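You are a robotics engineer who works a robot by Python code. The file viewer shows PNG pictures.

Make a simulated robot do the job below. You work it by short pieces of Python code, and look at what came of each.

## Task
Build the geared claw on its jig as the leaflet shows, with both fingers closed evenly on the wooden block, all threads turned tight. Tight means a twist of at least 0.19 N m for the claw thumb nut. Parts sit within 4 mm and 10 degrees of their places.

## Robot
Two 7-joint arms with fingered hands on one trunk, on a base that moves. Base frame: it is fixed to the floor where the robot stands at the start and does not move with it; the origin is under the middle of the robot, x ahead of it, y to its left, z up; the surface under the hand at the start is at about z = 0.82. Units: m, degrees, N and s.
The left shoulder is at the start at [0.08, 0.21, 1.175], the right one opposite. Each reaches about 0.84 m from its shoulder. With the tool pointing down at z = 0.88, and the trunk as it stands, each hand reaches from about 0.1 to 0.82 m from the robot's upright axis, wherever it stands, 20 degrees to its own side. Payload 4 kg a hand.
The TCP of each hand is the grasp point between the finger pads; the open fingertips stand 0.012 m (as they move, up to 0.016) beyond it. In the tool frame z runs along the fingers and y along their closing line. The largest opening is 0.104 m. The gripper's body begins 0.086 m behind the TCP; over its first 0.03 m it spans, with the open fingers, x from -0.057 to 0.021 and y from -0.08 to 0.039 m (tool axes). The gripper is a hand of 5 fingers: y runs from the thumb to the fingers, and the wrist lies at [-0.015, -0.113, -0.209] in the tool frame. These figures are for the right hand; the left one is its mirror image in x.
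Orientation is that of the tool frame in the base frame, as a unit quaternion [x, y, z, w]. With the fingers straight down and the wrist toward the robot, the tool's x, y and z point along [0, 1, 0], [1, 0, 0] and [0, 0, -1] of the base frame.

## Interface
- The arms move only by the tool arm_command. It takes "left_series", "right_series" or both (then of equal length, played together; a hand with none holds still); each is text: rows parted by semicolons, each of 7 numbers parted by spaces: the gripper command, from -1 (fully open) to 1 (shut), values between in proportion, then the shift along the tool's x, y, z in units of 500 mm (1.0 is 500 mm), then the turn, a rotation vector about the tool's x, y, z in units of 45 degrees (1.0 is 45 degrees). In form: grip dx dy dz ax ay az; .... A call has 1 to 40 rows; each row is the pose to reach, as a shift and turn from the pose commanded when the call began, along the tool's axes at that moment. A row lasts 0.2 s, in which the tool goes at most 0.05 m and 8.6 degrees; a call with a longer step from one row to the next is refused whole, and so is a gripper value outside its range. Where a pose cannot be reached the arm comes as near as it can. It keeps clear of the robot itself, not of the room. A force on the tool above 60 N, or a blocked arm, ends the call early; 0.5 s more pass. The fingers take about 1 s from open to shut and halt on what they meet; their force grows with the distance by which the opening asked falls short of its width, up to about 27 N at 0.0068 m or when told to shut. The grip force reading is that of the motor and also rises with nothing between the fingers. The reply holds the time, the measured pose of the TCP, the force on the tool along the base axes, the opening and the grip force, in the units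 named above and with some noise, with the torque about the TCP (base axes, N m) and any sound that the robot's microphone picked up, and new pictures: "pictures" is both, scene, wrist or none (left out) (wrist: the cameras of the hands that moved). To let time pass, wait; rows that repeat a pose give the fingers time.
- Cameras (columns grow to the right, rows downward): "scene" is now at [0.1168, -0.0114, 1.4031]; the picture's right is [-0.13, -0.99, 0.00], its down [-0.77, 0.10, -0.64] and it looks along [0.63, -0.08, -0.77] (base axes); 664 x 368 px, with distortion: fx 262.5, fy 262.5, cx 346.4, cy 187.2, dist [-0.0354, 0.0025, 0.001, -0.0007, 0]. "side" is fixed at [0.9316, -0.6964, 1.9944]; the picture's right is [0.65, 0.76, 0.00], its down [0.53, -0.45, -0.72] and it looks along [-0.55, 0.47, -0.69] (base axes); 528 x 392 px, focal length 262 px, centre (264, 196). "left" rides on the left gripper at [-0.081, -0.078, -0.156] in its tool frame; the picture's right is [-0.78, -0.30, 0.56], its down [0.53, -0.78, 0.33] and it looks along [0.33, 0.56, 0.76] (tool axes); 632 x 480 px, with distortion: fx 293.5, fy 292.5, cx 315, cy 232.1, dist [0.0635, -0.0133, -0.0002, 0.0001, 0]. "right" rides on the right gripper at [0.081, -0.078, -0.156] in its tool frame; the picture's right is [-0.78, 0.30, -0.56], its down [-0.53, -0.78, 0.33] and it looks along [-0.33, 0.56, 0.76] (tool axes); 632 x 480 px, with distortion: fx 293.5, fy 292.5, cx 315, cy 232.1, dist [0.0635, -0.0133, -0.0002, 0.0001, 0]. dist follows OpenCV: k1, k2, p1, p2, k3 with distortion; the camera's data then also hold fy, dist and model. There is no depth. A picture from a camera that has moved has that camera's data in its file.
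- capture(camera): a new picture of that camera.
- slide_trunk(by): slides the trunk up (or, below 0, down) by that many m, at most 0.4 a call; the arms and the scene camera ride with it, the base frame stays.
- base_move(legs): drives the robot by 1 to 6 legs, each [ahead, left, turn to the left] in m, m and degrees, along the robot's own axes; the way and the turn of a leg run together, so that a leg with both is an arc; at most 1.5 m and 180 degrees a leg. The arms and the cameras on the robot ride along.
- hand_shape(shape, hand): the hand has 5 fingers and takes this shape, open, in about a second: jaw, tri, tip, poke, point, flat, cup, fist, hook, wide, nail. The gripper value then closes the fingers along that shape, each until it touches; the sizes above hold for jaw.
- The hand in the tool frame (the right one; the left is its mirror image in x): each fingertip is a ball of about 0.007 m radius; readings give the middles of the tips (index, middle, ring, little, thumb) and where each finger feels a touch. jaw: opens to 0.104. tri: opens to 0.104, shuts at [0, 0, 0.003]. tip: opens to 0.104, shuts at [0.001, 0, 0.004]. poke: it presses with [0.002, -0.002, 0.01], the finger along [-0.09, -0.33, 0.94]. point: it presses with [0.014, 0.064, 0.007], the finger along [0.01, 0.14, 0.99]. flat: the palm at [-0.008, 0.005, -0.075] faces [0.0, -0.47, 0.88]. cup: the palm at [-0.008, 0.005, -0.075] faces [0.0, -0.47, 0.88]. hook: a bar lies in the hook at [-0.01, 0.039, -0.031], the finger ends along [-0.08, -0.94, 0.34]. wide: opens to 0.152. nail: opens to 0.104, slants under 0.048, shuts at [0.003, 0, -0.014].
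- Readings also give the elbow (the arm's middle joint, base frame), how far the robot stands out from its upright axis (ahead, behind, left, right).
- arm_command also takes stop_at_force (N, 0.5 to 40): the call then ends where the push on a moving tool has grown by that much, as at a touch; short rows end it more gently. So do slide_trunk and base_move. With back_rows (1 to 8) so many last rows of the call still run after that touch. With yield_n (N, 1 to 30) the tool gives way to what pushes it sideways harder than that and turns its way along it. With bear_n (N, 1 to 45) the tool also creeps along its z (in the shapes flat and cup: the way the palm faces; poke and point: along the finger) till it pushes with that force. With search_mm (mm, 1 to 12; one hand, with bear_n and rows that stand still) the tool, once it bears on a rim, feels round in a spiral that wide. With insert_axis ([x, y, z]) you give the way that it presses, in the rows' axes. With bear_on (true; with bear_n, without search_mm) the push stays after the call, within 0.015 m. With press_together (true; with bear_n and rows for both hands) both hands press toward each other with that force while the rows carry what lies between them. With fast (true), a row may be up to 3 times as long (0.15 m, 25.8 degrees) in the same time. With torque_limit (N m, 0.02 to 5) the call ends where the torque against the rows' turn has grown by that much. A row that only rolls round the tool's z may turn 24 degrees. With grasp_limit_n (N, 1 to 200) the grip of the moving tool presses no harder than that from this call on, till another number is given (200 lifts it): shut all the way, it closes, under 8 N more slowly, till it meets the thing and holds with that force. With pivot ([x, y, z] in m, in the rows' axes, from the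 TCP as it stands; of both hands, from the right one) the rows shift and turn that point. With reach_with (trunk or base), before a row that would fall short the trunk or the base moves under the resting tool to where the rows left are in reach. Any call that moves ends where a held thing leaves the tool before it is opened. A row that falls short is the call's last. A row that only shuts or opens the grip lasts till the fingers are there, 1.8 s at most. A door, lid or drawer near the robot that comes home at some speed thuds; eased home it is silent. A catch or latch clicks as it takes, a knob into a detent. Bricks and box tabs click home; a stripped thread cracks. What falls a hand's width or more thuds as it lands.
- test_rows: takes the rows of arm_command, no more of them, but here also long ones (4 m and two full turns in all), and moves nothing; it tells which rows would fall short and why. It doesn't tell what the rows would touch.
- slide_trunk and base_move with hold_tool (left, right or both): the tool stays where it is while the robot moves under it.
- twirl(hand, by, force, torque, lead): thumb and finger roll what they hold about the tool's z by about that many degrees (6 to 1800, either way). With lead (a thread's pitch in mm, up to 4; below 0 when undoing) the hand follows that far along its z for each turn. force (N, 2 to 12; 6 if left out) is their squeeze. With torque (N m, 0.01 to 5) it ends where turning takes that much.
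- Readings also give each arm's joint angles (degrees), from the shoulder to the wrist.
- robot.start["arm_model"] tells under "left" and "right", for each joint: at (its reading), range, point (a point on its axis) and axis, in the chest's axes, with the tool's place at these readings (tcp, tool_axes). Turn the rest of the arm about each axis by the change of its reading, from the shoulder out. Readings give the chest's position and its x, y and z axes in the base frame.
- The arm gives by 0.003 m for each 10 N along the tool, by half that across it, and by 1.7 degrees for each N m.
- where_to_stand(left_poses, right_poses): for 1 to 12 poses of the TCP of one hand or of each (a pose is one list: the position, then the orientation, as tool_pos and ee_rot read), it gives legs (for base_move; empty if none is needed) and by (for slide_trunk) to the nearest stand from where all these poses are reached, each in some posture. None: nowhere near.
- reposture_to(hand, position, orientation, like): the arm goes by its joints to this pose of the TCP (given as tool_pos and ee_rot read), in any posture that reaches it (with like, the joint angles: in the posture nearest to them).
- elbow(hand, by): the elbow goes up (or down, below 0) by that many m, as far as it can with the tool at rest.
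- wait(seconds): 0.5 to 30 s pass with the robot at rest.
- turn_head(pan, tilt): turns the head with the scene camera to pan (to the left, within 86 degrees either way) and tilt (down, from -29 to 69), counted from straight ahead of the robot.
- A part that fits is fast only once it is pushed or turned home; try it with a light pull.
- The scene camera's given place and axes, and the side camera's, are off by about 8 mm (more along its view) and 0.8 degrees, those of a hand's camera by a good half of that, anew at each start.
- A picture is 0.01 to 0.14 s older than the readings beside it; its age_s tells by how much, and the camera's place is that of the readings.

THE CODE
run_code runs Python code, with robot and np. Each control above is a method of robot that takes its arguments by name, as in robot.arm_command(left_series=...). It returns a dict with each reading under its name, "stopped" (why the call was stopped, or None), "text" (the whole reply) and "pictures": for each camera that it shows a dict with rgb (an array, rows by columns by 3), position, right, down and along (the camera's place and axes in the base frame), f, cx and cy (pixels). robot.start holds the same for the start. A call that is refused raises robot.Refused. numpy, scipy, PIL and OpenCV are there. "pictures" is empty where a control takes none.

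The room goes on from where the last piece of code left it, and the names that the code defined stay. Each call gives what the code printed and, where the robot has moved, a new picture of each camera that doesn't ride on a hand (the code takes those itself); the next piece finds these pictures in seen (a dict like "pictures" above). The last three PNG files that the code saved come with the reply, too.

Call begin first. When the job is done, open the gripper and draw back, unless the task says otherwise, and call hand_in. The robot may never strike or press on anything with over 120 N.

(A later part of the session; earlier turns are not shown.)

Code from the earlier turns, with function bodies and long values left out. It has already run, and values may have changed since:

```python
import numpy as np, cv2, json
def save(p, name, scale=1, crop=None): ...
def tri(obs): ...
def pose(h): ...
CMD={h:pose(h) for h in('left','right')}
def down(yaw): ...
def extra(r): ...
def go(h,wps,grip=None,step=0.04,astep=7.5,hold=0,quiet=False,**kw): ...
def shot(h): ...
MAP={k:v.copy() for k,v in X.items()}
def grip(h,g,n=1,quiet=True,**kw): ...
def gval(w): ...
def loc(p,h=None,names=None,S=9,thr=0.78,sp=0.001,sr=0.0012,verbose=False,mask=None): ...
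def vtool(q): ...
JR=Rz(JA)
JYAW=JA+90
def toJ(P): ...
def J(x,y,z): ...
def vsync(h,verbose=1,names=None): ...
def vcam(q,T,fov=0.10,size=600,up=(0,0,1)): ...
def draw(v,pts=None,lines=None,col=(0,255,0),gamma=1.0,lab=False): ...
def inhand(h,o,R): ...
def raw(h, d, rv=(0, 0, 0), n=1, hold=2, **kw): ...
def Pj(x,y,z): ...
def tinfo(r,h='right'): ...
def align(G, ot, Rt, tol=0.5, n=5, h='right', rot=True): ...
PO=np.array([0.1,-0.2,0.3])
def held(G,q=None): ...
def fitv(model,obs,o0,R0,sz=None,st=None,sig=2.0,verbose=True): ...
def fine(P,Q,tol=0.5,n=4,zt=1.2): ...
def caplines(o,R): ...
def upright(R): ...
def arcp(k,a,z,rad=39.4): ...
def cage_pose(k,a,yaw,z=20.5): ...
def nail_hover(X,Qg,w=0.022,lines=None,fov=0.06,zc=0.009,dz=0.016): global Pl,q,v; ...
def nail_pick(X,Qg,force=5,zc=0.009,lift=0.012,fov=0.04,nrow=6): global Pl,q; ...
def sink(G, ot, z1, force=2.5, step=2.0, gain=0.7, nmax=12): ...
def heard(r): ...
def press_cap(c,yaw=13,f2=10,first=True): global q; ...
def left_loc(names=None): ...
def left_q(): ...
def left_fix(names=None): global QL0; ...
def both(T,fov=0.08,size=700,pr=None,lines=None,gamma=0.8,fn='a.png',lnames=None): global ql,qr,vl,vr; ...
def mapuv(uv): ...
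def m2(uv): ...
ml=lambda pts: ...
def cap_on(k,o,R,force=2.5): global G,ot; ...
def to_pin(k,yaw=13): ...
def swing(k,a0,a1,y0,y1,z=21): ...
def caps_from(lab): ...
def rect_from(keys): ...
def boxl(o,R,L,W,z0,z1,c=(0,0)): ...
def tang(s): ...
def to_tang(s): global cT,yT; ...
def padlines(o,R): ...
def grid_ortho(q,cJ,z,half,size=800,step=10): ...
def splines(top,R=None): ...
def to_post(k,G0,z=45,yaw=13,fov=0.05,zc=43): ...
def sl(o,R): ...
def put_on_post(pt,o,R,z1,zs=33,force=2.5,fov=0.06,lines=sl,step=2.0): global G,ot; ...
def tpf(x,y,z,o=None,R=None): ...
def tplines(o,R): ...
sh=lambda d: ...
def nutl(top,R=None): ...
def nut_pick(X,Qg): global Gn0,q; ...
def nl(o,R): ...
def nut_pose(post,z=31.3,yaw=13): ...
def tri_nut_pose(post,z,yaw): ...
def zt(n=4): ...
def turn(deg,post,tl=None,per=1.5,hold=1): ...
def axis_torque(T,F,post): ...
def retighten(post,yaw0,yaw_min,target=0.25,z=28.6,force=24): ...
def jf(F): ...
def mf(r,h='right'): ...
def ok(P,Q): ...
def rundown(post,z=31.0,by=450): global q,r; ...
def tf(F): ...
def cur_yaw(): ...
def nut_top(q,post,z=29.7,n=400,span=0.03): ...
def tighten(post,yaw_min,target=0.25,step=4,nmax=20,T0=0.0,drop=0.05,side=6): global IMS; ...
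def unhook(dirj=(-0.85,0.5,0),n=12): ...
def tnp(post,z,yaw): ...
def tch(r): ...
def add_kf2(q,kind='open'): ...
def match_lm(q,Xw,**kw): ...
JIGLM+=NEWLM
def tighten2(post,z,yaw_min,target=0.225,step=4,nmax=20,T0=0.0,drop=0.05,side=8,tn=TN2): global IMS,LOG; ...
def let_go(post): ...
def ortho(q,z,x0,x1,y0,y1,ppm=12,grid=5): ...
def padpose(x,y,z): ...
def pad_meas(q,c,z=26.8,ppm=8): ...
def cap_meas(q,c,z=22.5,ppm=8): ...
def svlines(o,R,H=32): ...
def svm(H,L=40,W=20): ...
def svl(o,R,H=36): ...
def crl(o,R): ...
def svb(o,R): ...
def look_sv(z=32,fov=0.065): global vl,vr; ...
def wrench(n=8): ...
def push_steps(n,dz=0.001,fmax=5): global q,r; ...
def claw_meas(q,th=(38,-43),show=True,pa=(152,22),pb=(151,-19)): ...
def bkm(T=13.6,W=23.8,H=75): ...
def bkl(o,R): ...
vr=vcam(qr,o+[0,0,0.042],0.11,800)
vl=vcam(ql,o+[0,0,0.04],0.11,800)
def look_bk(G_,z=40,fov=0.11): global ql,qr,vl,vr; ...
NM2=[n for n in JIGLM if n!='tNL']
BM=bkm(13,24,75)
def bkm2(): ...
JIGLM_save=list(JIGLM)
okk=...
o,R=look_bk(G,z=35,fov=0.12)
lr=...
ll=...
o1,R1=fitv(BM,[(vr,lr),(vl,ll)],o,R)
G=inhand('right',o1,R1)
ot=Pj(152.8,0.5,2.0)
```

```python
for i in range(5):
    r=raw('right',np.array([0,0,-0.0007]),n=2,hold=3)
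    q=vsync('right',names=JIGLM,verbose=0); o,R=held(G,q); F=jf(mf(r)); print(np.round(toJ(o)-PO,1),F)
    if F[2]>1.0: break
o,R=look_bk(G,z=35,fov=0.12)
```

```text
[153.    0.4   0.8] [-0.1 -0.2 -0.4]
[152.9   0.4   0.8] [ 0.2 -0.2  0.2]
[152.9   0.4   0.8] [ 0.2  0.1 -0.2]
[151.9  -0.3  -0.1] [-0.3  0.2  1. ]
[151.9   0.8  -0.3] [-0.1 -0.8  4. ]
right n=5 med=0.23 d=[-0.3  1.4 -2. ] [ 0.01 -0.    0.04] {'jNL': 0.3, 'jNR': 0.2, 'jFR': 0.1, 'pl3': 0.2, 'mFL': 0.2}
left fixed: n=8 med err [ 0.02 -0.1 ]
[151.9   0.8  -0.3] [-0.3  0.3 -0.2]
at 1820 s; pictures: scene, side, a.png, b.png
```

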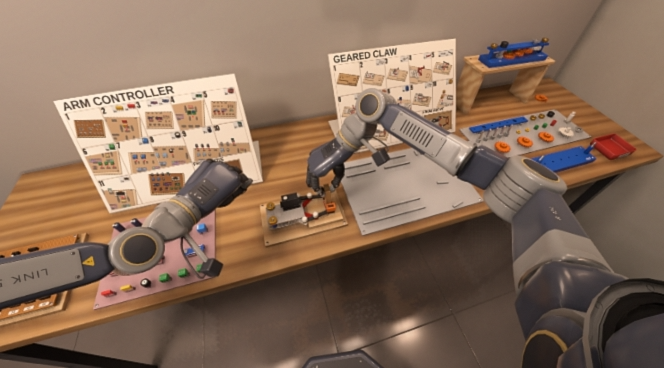

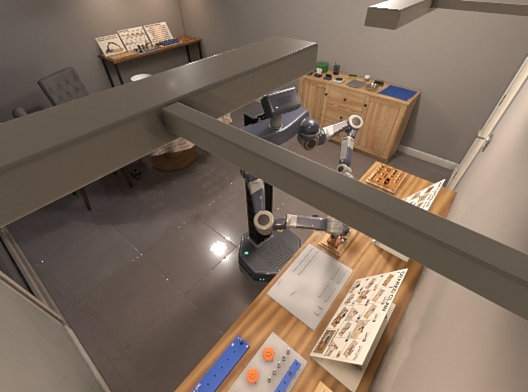

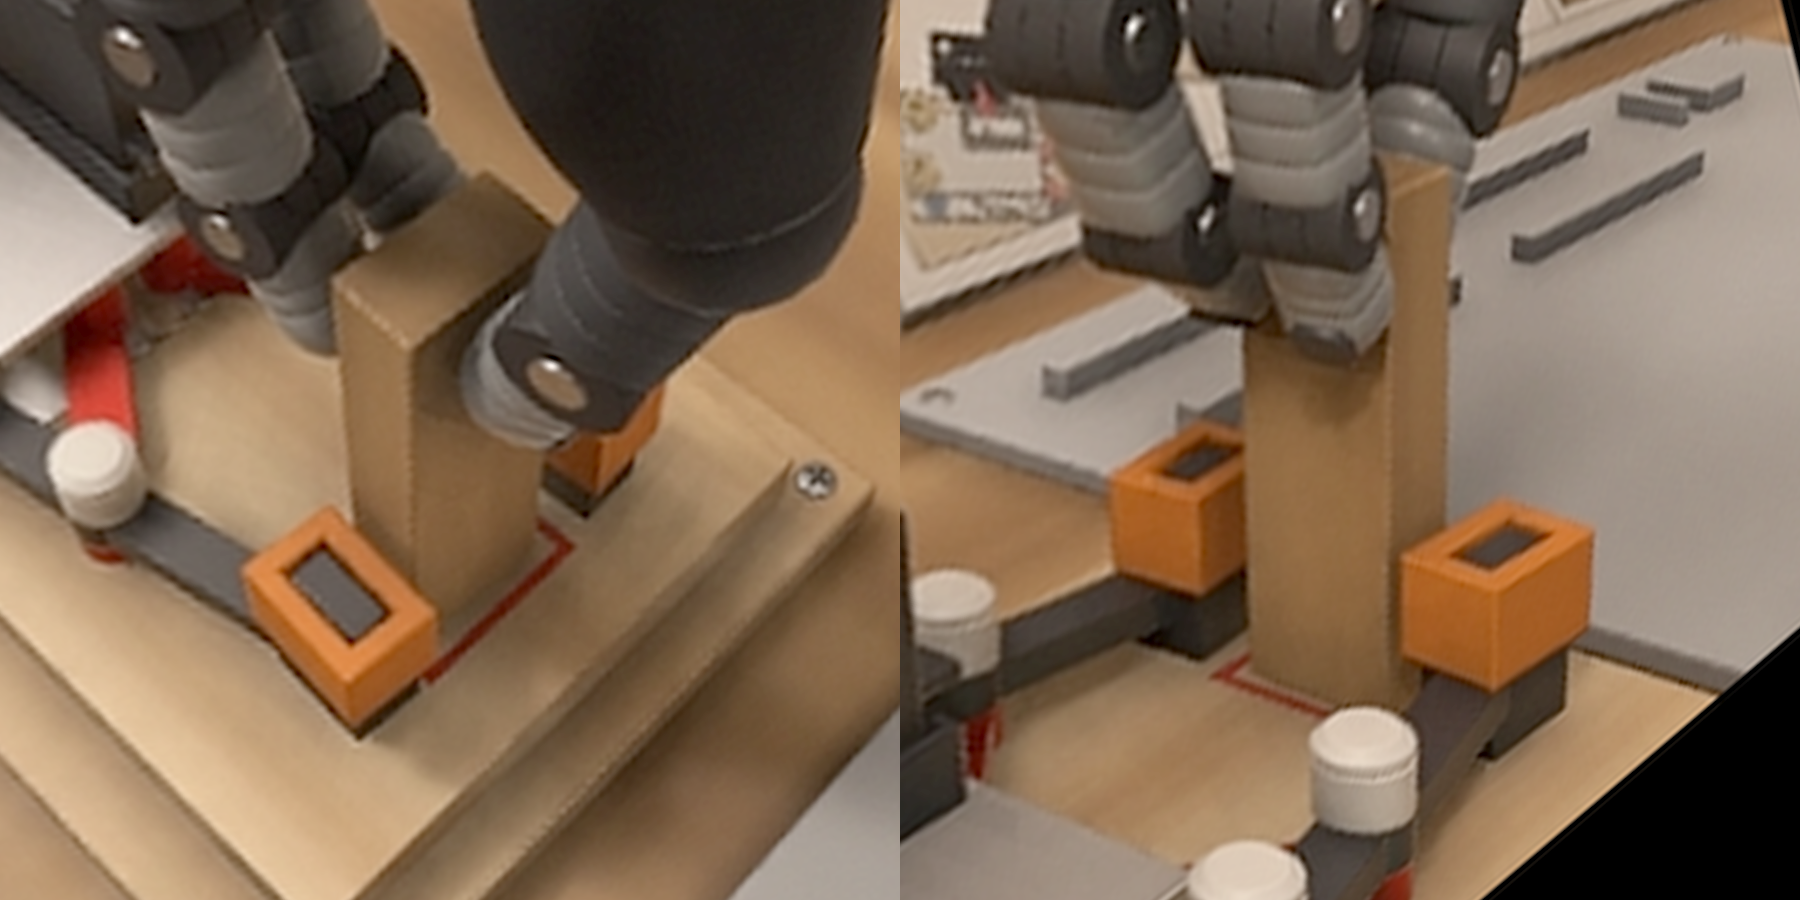

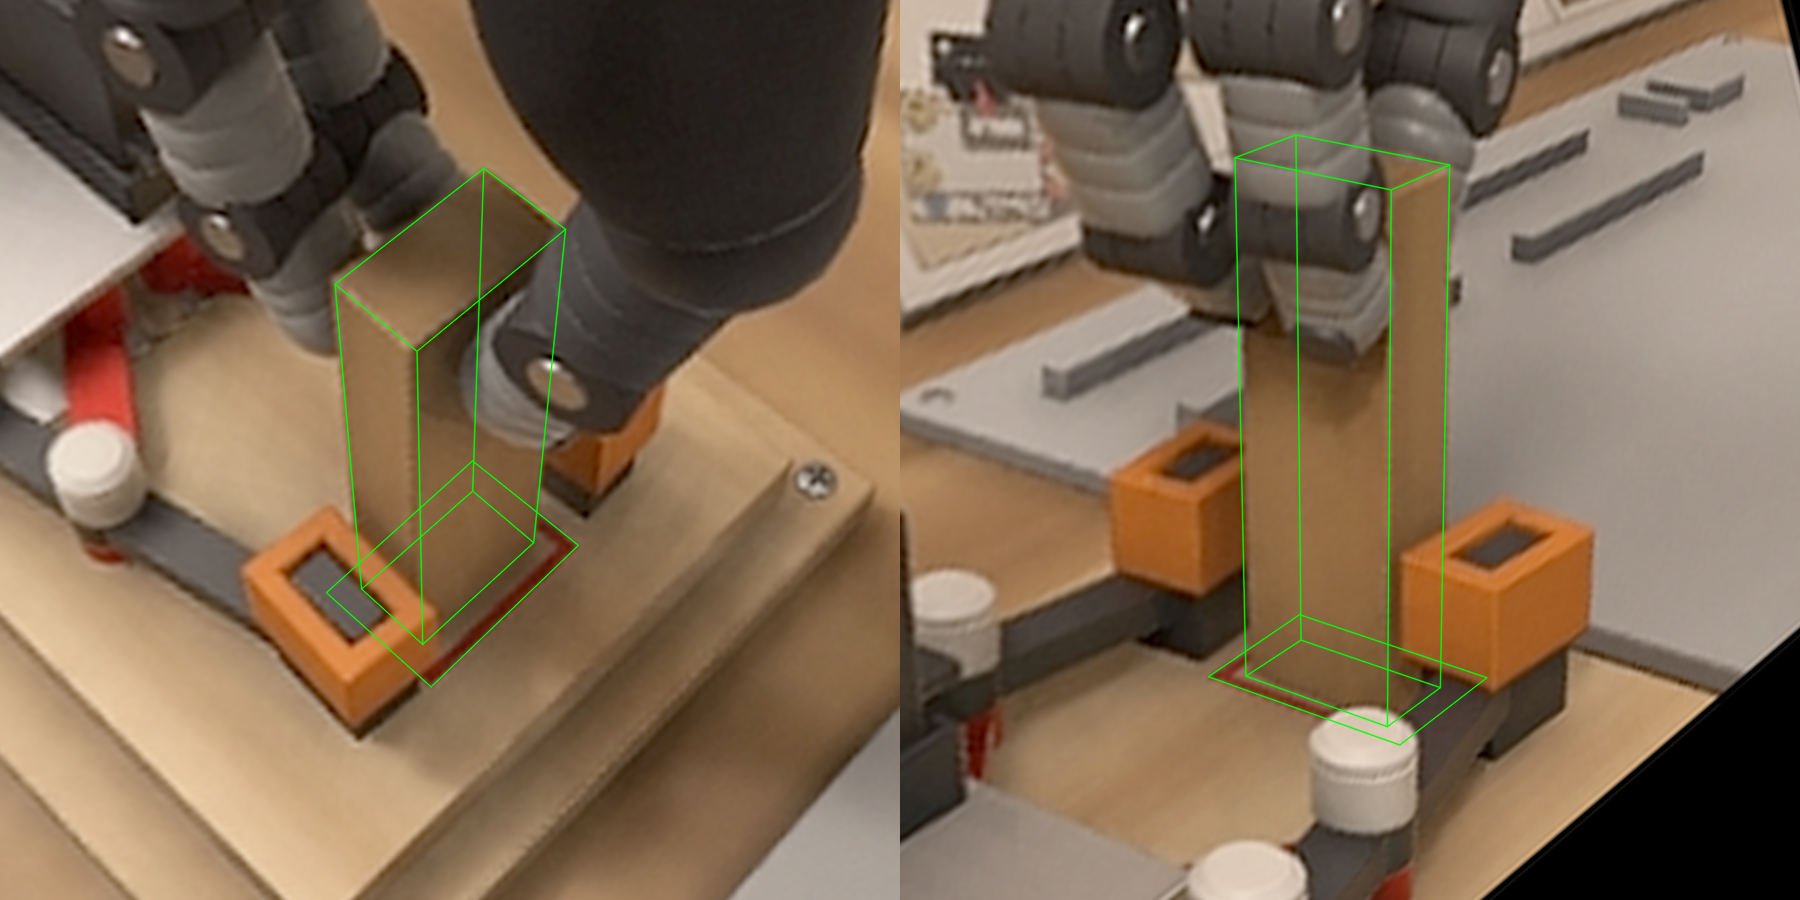

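```python
r=raw('right',np.array([0,0,0.0005]),n=2,hold=3); print(jf(mf(r)))
r=grip('right',1,3,grasp_limit_n=3); print(tinfo(r),jf(mf(r)))
r=grip('right',gval(0.018),3); print(tinfo(r))
r=grip('right',gval(0.032),3,grasp_limit_n=200); print(tinfo(r)); CMD['right']=pose('right')
r=raw('right',np.array([0,0,0.012]),n=5,hold=0); r=raw('right',np.array([0,0,0.03]),n=4,hold=3); CMD['right']=pose('right')
qr=loc(shot('right'),names=NM2,verbose=2); ql=left_q(); CMD['right']=vtool(qr)
vr=vcam(qr,J(153,0,35),0.12,900); vl=vcam(ql,J(153,0,35),0.12,900)
o=Pj(152.8,0.5,0); rr=[np.array([MAP['rr%d'%(i%4)] for i in range(5)])]
save(np.hstack([draw(vr,gamma=0.7),draw(vl,gamma=0.7)]),'a.png')
save(np.hstack([draw(vr,None,bkl(o,JR)+rr,gamma=0.7),draw(vl,None,bkl(o,JR)+rr,gamma=0.7)]),'b.png')
```

```text
[-0.3 -0.6  3.9]
open 8.6 gf 2.9 tips [[8.8, 12.1, 4.6], [-8.5, 11.0, 4.4], [1.8, -14.1, 3.1]] touch ['right_touch: [[0.0086, 0.0073, 0.0045], [-0.0089, 0.005, 0.0035], -, -, [-0.0002, -0.0085, 0.0034]]'] [-0.1 -0.7  3.2]
open 16.1 gf 0.0 tips [[9.1, 16.0, 3.9], [-8.2, 16.2, 4.5], [-0.3, -16.8, 3.5]] touch []
open 28.2 gf 0.0 tips [[9.0, 22.6, 3.8], [-9.0, 22.4, 4.7], [0.2, -23.9, 2.8]] touch []
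right n=6 med=0.17 d=[-0.7  1.  -0. ] [ 0.02  0.   -0.01] {'jNL': 0.4, 'jNR': 0.1, 'jFR': 0.6, 'pl3': 0.2, 'jcNL': 0.1, 'mFL': 0.1}
left fixed: n=11 med err [-0.01 -0.16]
at 1827 s; pictures: scene, side, a.png, b.png
```

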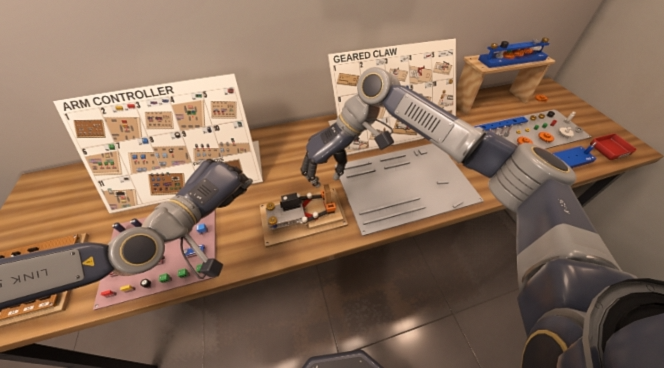

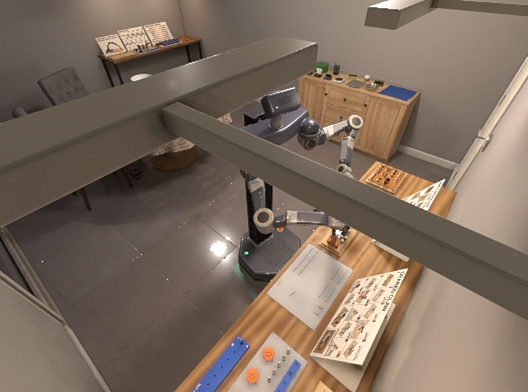

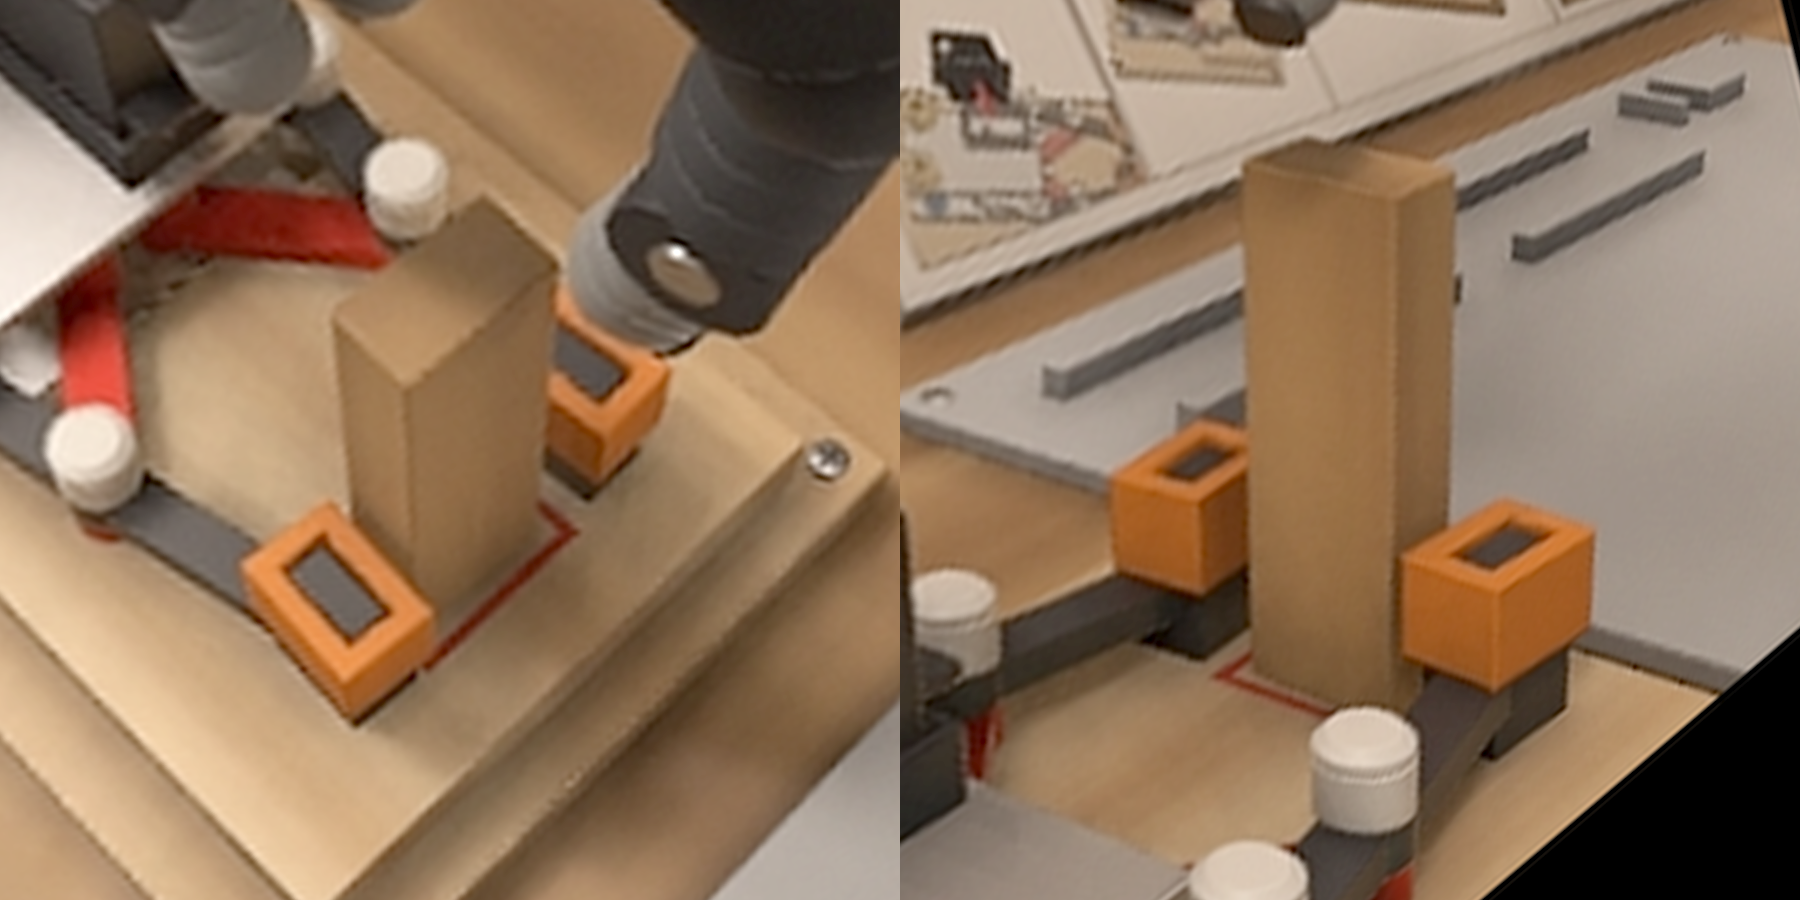

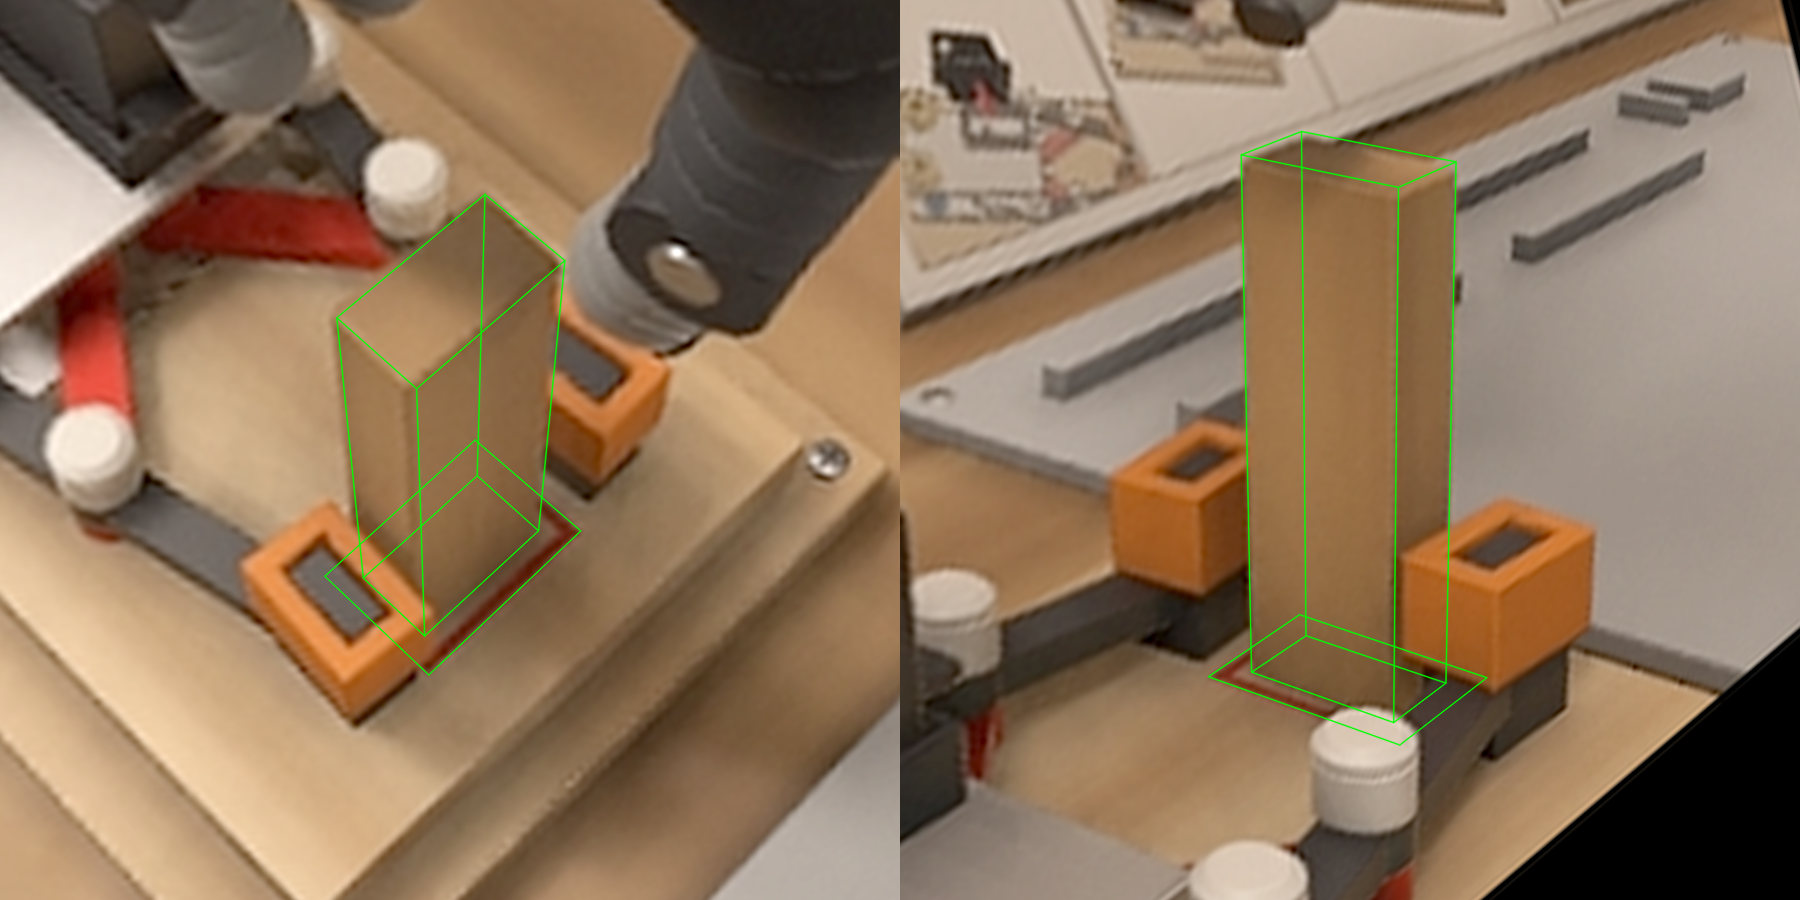

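```python
JIGLM[:]=JIGLM_save
r=go('right',[(Pj(153,1.3,112),down(JYAW))],hold=3,quiet=True,step=0.01,astep=5); print(extra(r))
r=grip('right',gval(0.056),4); print(tinfo(r), np.round(np.array(r['right_fingertips'])*1000,1).tolist())
qr=loc(shot('right'),names=JIGLM,verbose=1); ql=left_q(); CMD['right']=vtool(qr); Pv,Qv=CMD['right']
ov=Pv+[0,0,-0.025]-JR.apply([0.0005,0.001,0])
def padl(o): return boxl(o,JR,22,14.8,12.5,26.8,c=(0,19.4))+boxl(o,JR,22,14.8,12.5,26.8,c=(0,-19.4))
vr=vcam(qr,Pv+[0,0,0.02],0.16,900); vl=vcam(ql,Pv+[0,0,0.025],0.16,900)
save(np.hstack([draw(vr,None,bkl(ov,JR)+padl(ov),gamma=0.7),draw(vl,None,bkl(ov,JR)+padl(ov),gamma=0.7)]),'a.png')
```

```text
["right joints allow a turn about the tool's z of: [140.0, -160.0]"]
open 53.6 gf 0.1 tips [[9.4, 35.9, 3.7], [-9.2, 35.2, 3.7], [0.5, -35.0, 3.1]] touch [] [[9.4, 35.9, 3.7], [-9.2, 35.2, 3.7], [-24.9, -6.8, -56.0], [-35.6, -8.2, -61.2], [0.5, -35.0, 3.1]]
right n=11 med=0.21 d=[-0.1 -0.6 -0.1] [-0.04 -0.1  -0.04] 
left fixed: n=15 med err [ 0.09 -0.14]
at 1833 s; pictures: scene, side, a.png
```

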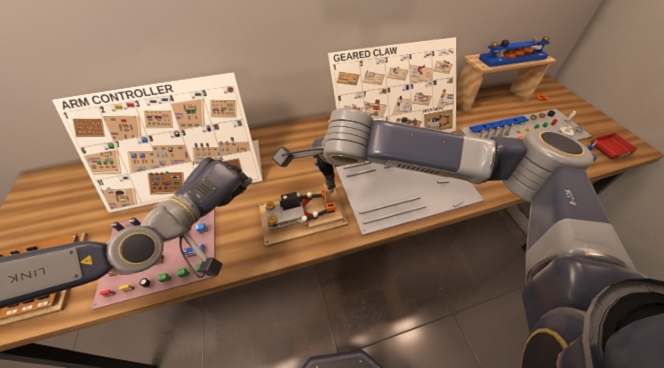

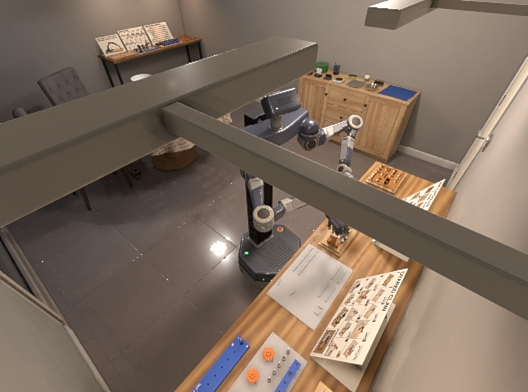

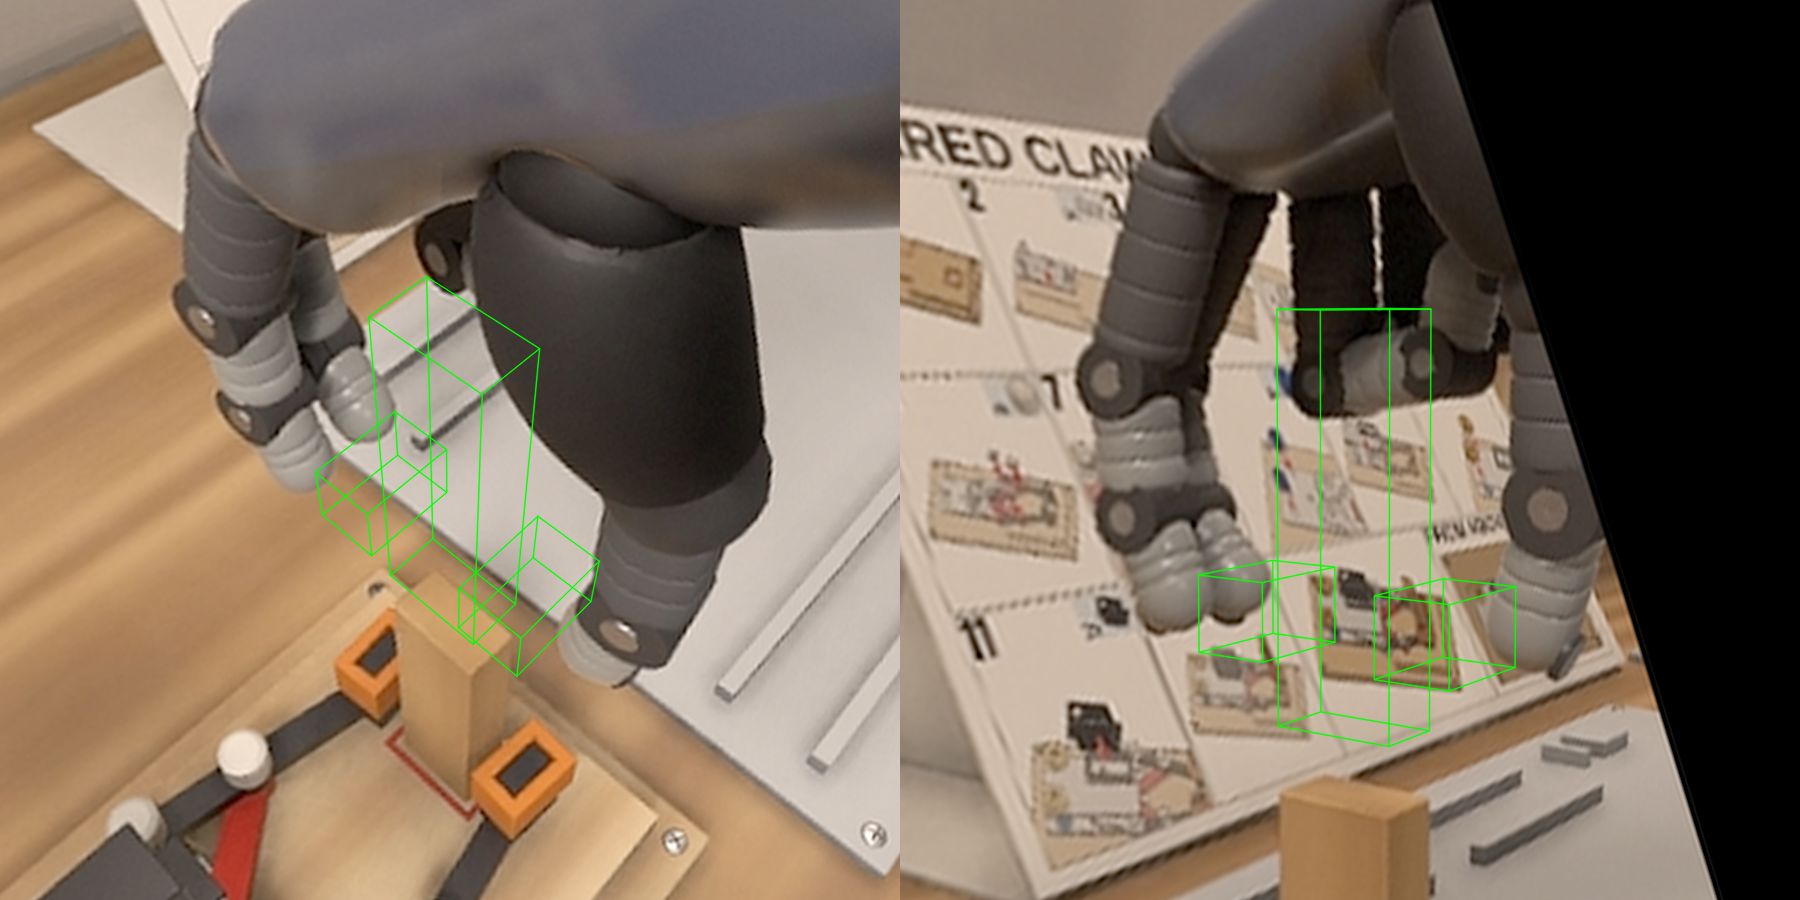

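```python
Xk,e=tri([(vr,(433,255)),(vl,(418,385))]); print('ring PIP cap, tool frame',np.round(Qv.inv().apply(Xk-Pv)*1000,1),e)
Xk,e=tri([(vr,(203,318)),(vl,(205,378))]); print('index PIP cap',np.round(Qv.inv().apply(Xk-Pv)*1000,1),e)
print(np.round(toJ(Pv)-PO,1))
for k,c in(('pA',(152,25)),('pB',(153,-21))): print(k,pad_meas(qr,c))
```

```text
ring PIP cap, tool frame [-23.6  25.1 -35.4] [array([4.6, 1. ]), array([-4.4, -0.8])]
index PIP cap [ 17.9  42.  -37.5] [array([-0.1, -0. ]), array([0.1, 0. ])]
[152.6   1.2 111.6]
pA (np.float64(151.46), np.float64(25.7), np.float64(8.0), 79)
pB (np.float64(153.66), np.float64(-22.86), np.float64(-3.5), 95)
at 1833 s; pictures: none, as the robot has not moved
```

```python
r=grip('right',gval(0.076),3); print(tinfo(r), np.round(np.array(r['right_fingertips'])*1000,1).tolist())
Q=down(JYAW); Pt=Pj(152.8,1.5,25.5)
r=go('right',[(Pj(152.8,1.5,50),Q)],step=0.005,stop_at_force=2,quiet=True); print(r['stopped'],tinfo(r))
q=fine(Pj(152.8,1.5,42),Q,tol=0.7,n=3); print(q['info'])
qr=q; ql=left_q()
vr=vcam(qr,J(153,0,45),0.15,900); vl=vcam(ql,J(153,0,45),0.15,900)
save(np.hstack([draw(vr,gamma=0.7),draw(vl,gamma=0.7)]),'a.png')
```

```text
open 79.0 gf 0.1 tips [[9.0, 44.8, 4.2], [-9.3, 44.9, 3.7], [0.0, -47.2, 3.2]] touch [] [[9.0, 44.8, 4.2], [-9.3, 44.9, 3.7], [-24.9, -6.8, -56.0], [-35.6, -8.2, -61.2], [0.0, -47.2, 3.2]]
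None open 79.0 gf 0.0 tips [[9.0, 44.8, 4.2], [-9.3, 44.9, 3.7], [0.0, -47.2, 3.2]] touch []
  fine [ 0.5 -0.2 -0.9] 3
n=13 med=0.26 d=[-0.1 -0.1  0.4] [-0.03 -0.04 -0.02]
left fixed: n=5 med err [-0.04 -0.07]
at 1840 s; pictures: scene, side, a.png
```

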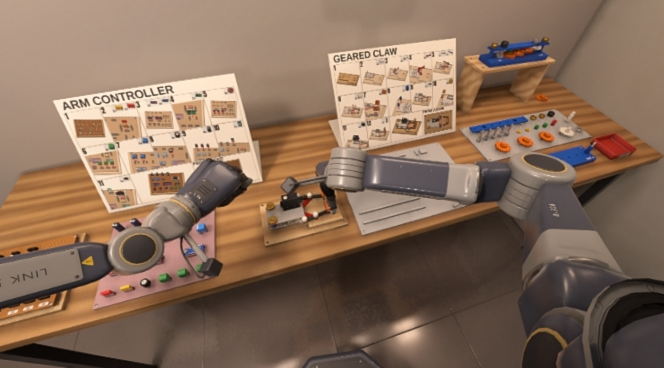

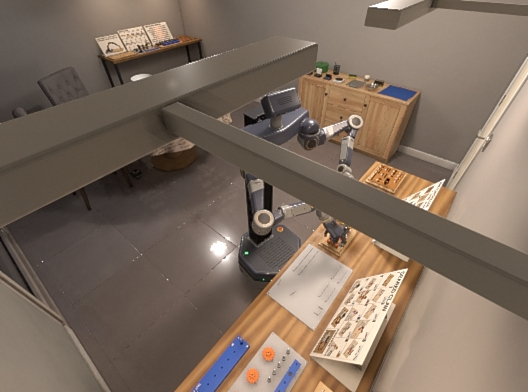

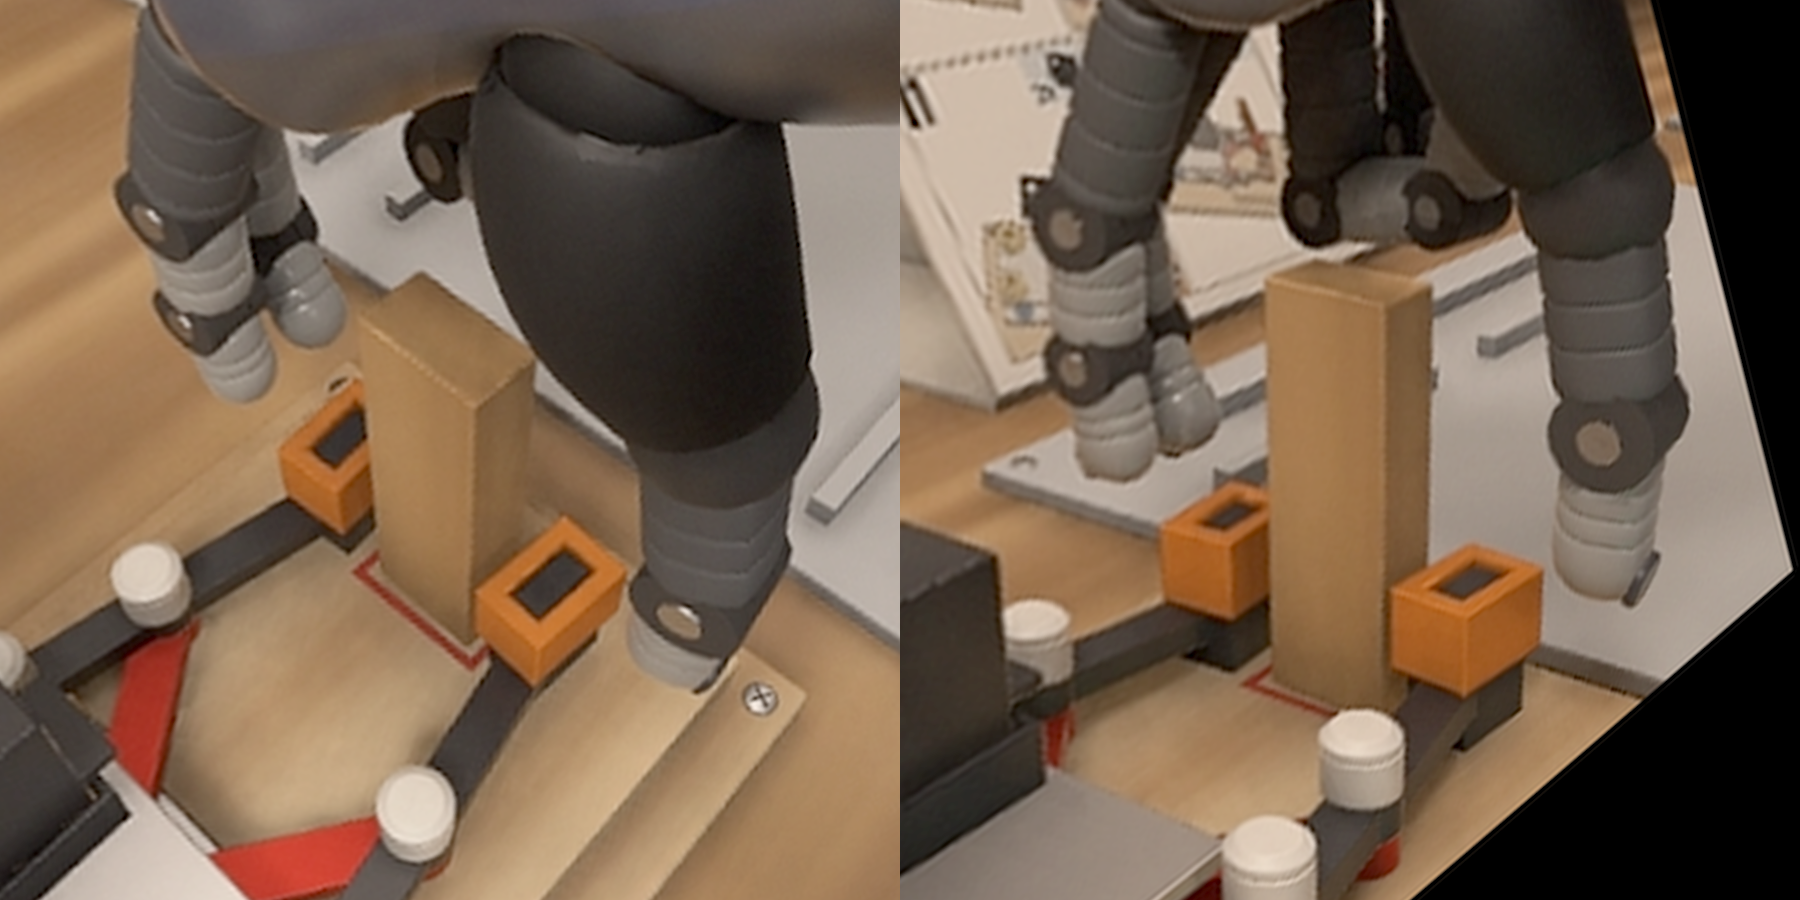

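```python
r=raw('right',np.array([0,0,-0.015]),n=12,hold=0,stop_at_force=2); print(r['stopped'],tinfo(r))
q=vsync('right',names=JIGLM,verbose=0)
q=fine(Pt,Q,tol=0.5,n=4,zt=1.0); print(np.round(toJ(CMD['right'][0])-PO,1))
def look_close():
    global qr,ql,vr,vl
    qr=loc(shot('right'),names=JIGLM); ql=left_q(); CMD['right']=vtool(qr)
    vr=vcam(qr,J(150,0,35),0.13,900); vl=vcam(ql,J(153,0,35),0.13,900)
    save(np.hstack([draw(vr,gamma=0.7),draw(vl,gamma=0.7)]),'a.png')
for w in (0.070,0.065):
    r=grip('right',gval(w),3,grasp_limit_n=3); print(w,tinfo(r),jf(mf(r)))
look_close(); m=claw_meas(qr,(36,-34),pa=(152,22),pb=(153,-21))
```

```text
None open 79.0 gf 0.0 tips [[9.0, 44.8, 4.2], [-9.3, 44.9, 3.7], [0.0, -47.2, 3.2]] touch []
  fine [ 0.3 -0.4 -0.5] 3
[153.1   1.1  25. ]
0.07 open 70.6 gf 0.2 tips [[9.0, 42.0, 3.9], [-8.3, 41.7, 4.1], [-0.1, -43.5, 2.8]] touch [] [-0.  -0.1  0. ]
0.065 open 65.1 gf 0.0 tips [[9.3, 39.3, 4.2], [-8.3, 39.2, 2.7], [-0.3, -40.3, 2.4]] touch [] [-0.3  0.1 -0.1]
left fixed: n=7 med err [-0.05 -0.15]
{'gA': ([81.9, 38.2], 34.0), 'lA': ([109.0, 32.7], 37.6), 'gB': ([81.3, -37.6], -34.7), 'lB': ([110.7, -31.3], -36.3), 'pA': [150.35, 23.88, 13.1], 'pB': [153.59, -22.83, -3.5]}
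at 1847 s; pictures: scene, side, a.png
```

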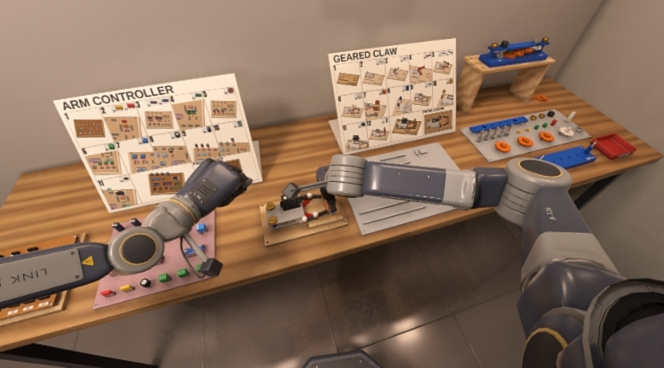

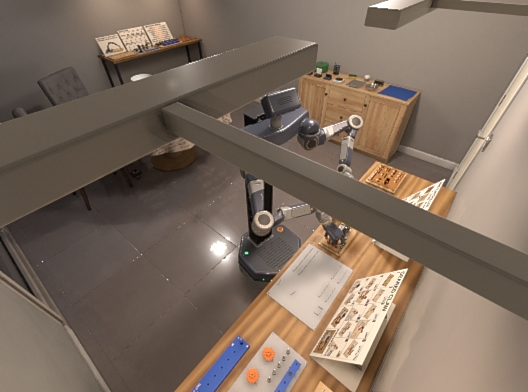

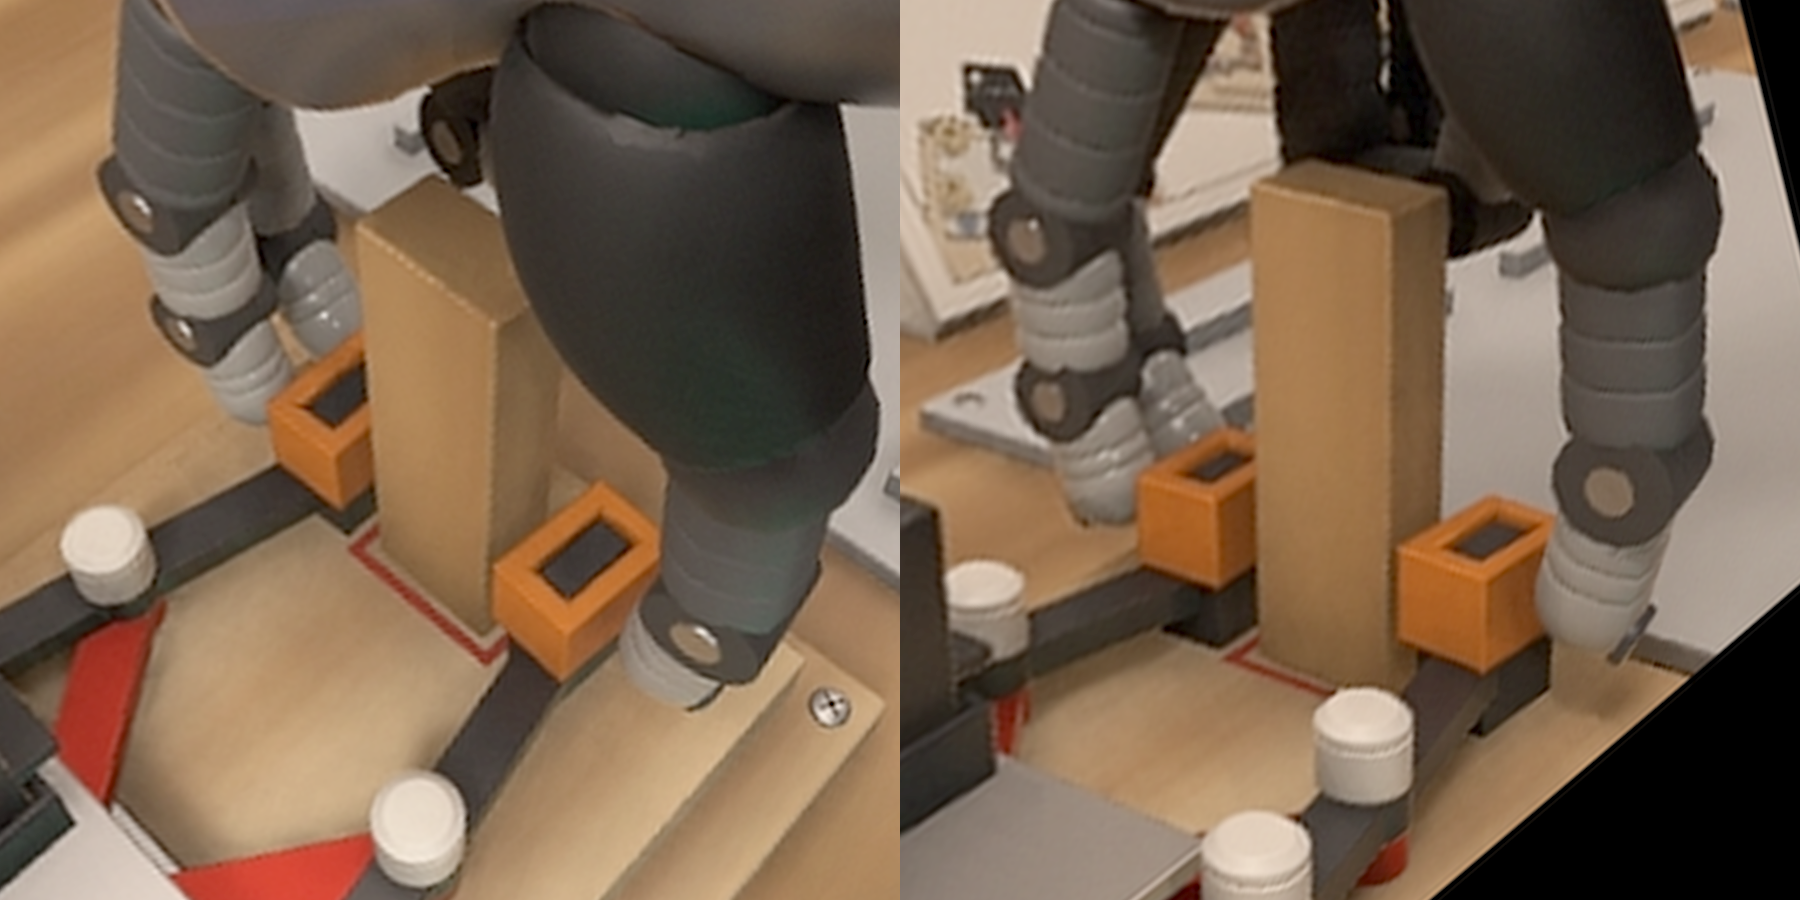

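```python
for w in (0.061,0.057):
    r=grip('right',gval(w),3,grasp_limit_n=3); print(w,tinfo(r),jf(mf(r)))
    qr=loc(shot('right'),names=JIGLM); m=claw_meas(qr,(36,-34),pa=(152,21),pb=(153,-20))
look_close()
```

```text
0.061 open 61.5 gf 0.0 tips [[9.0, 37.1, 4.4], [-9.6, 37.3, 3.9], [-0.1, -38.2, 4.4]] touch [] [-0.1  0.4  0. ]
{'gA': ([82.0, 38.1], 33.8), 'lA': ([109.1, 31.8], 36.5), 'gB': ([81.3, -37.7], -34.8), 'lB': ([110.7, -31.3], -36.3), 'pA': None, 'pB': [153.55, -21.88, -2.7]}
0.057 open 57.5 gf 0.0 tips [[8.6, 34.9, 4.6], [-8.8, 34.7, 4.8], [0.1, -36.9, 3.6]] touch [] [-0.1 -0.  -0.2]
{'gA': ([82.1, 38.1], 33.8), 'lA': ([109.3, 31.1], 35.5), 'gB': ([81.3, -37.7], -34.8), 'lB': ([110.8, -31.1], -36.0), 'pA': None, 'pB': [153.3, -20.2, -0.7]}
left fixed: n=7 med err [-0.05 -0.14]
at 1849 s; pictures: scene, side, a.png
```

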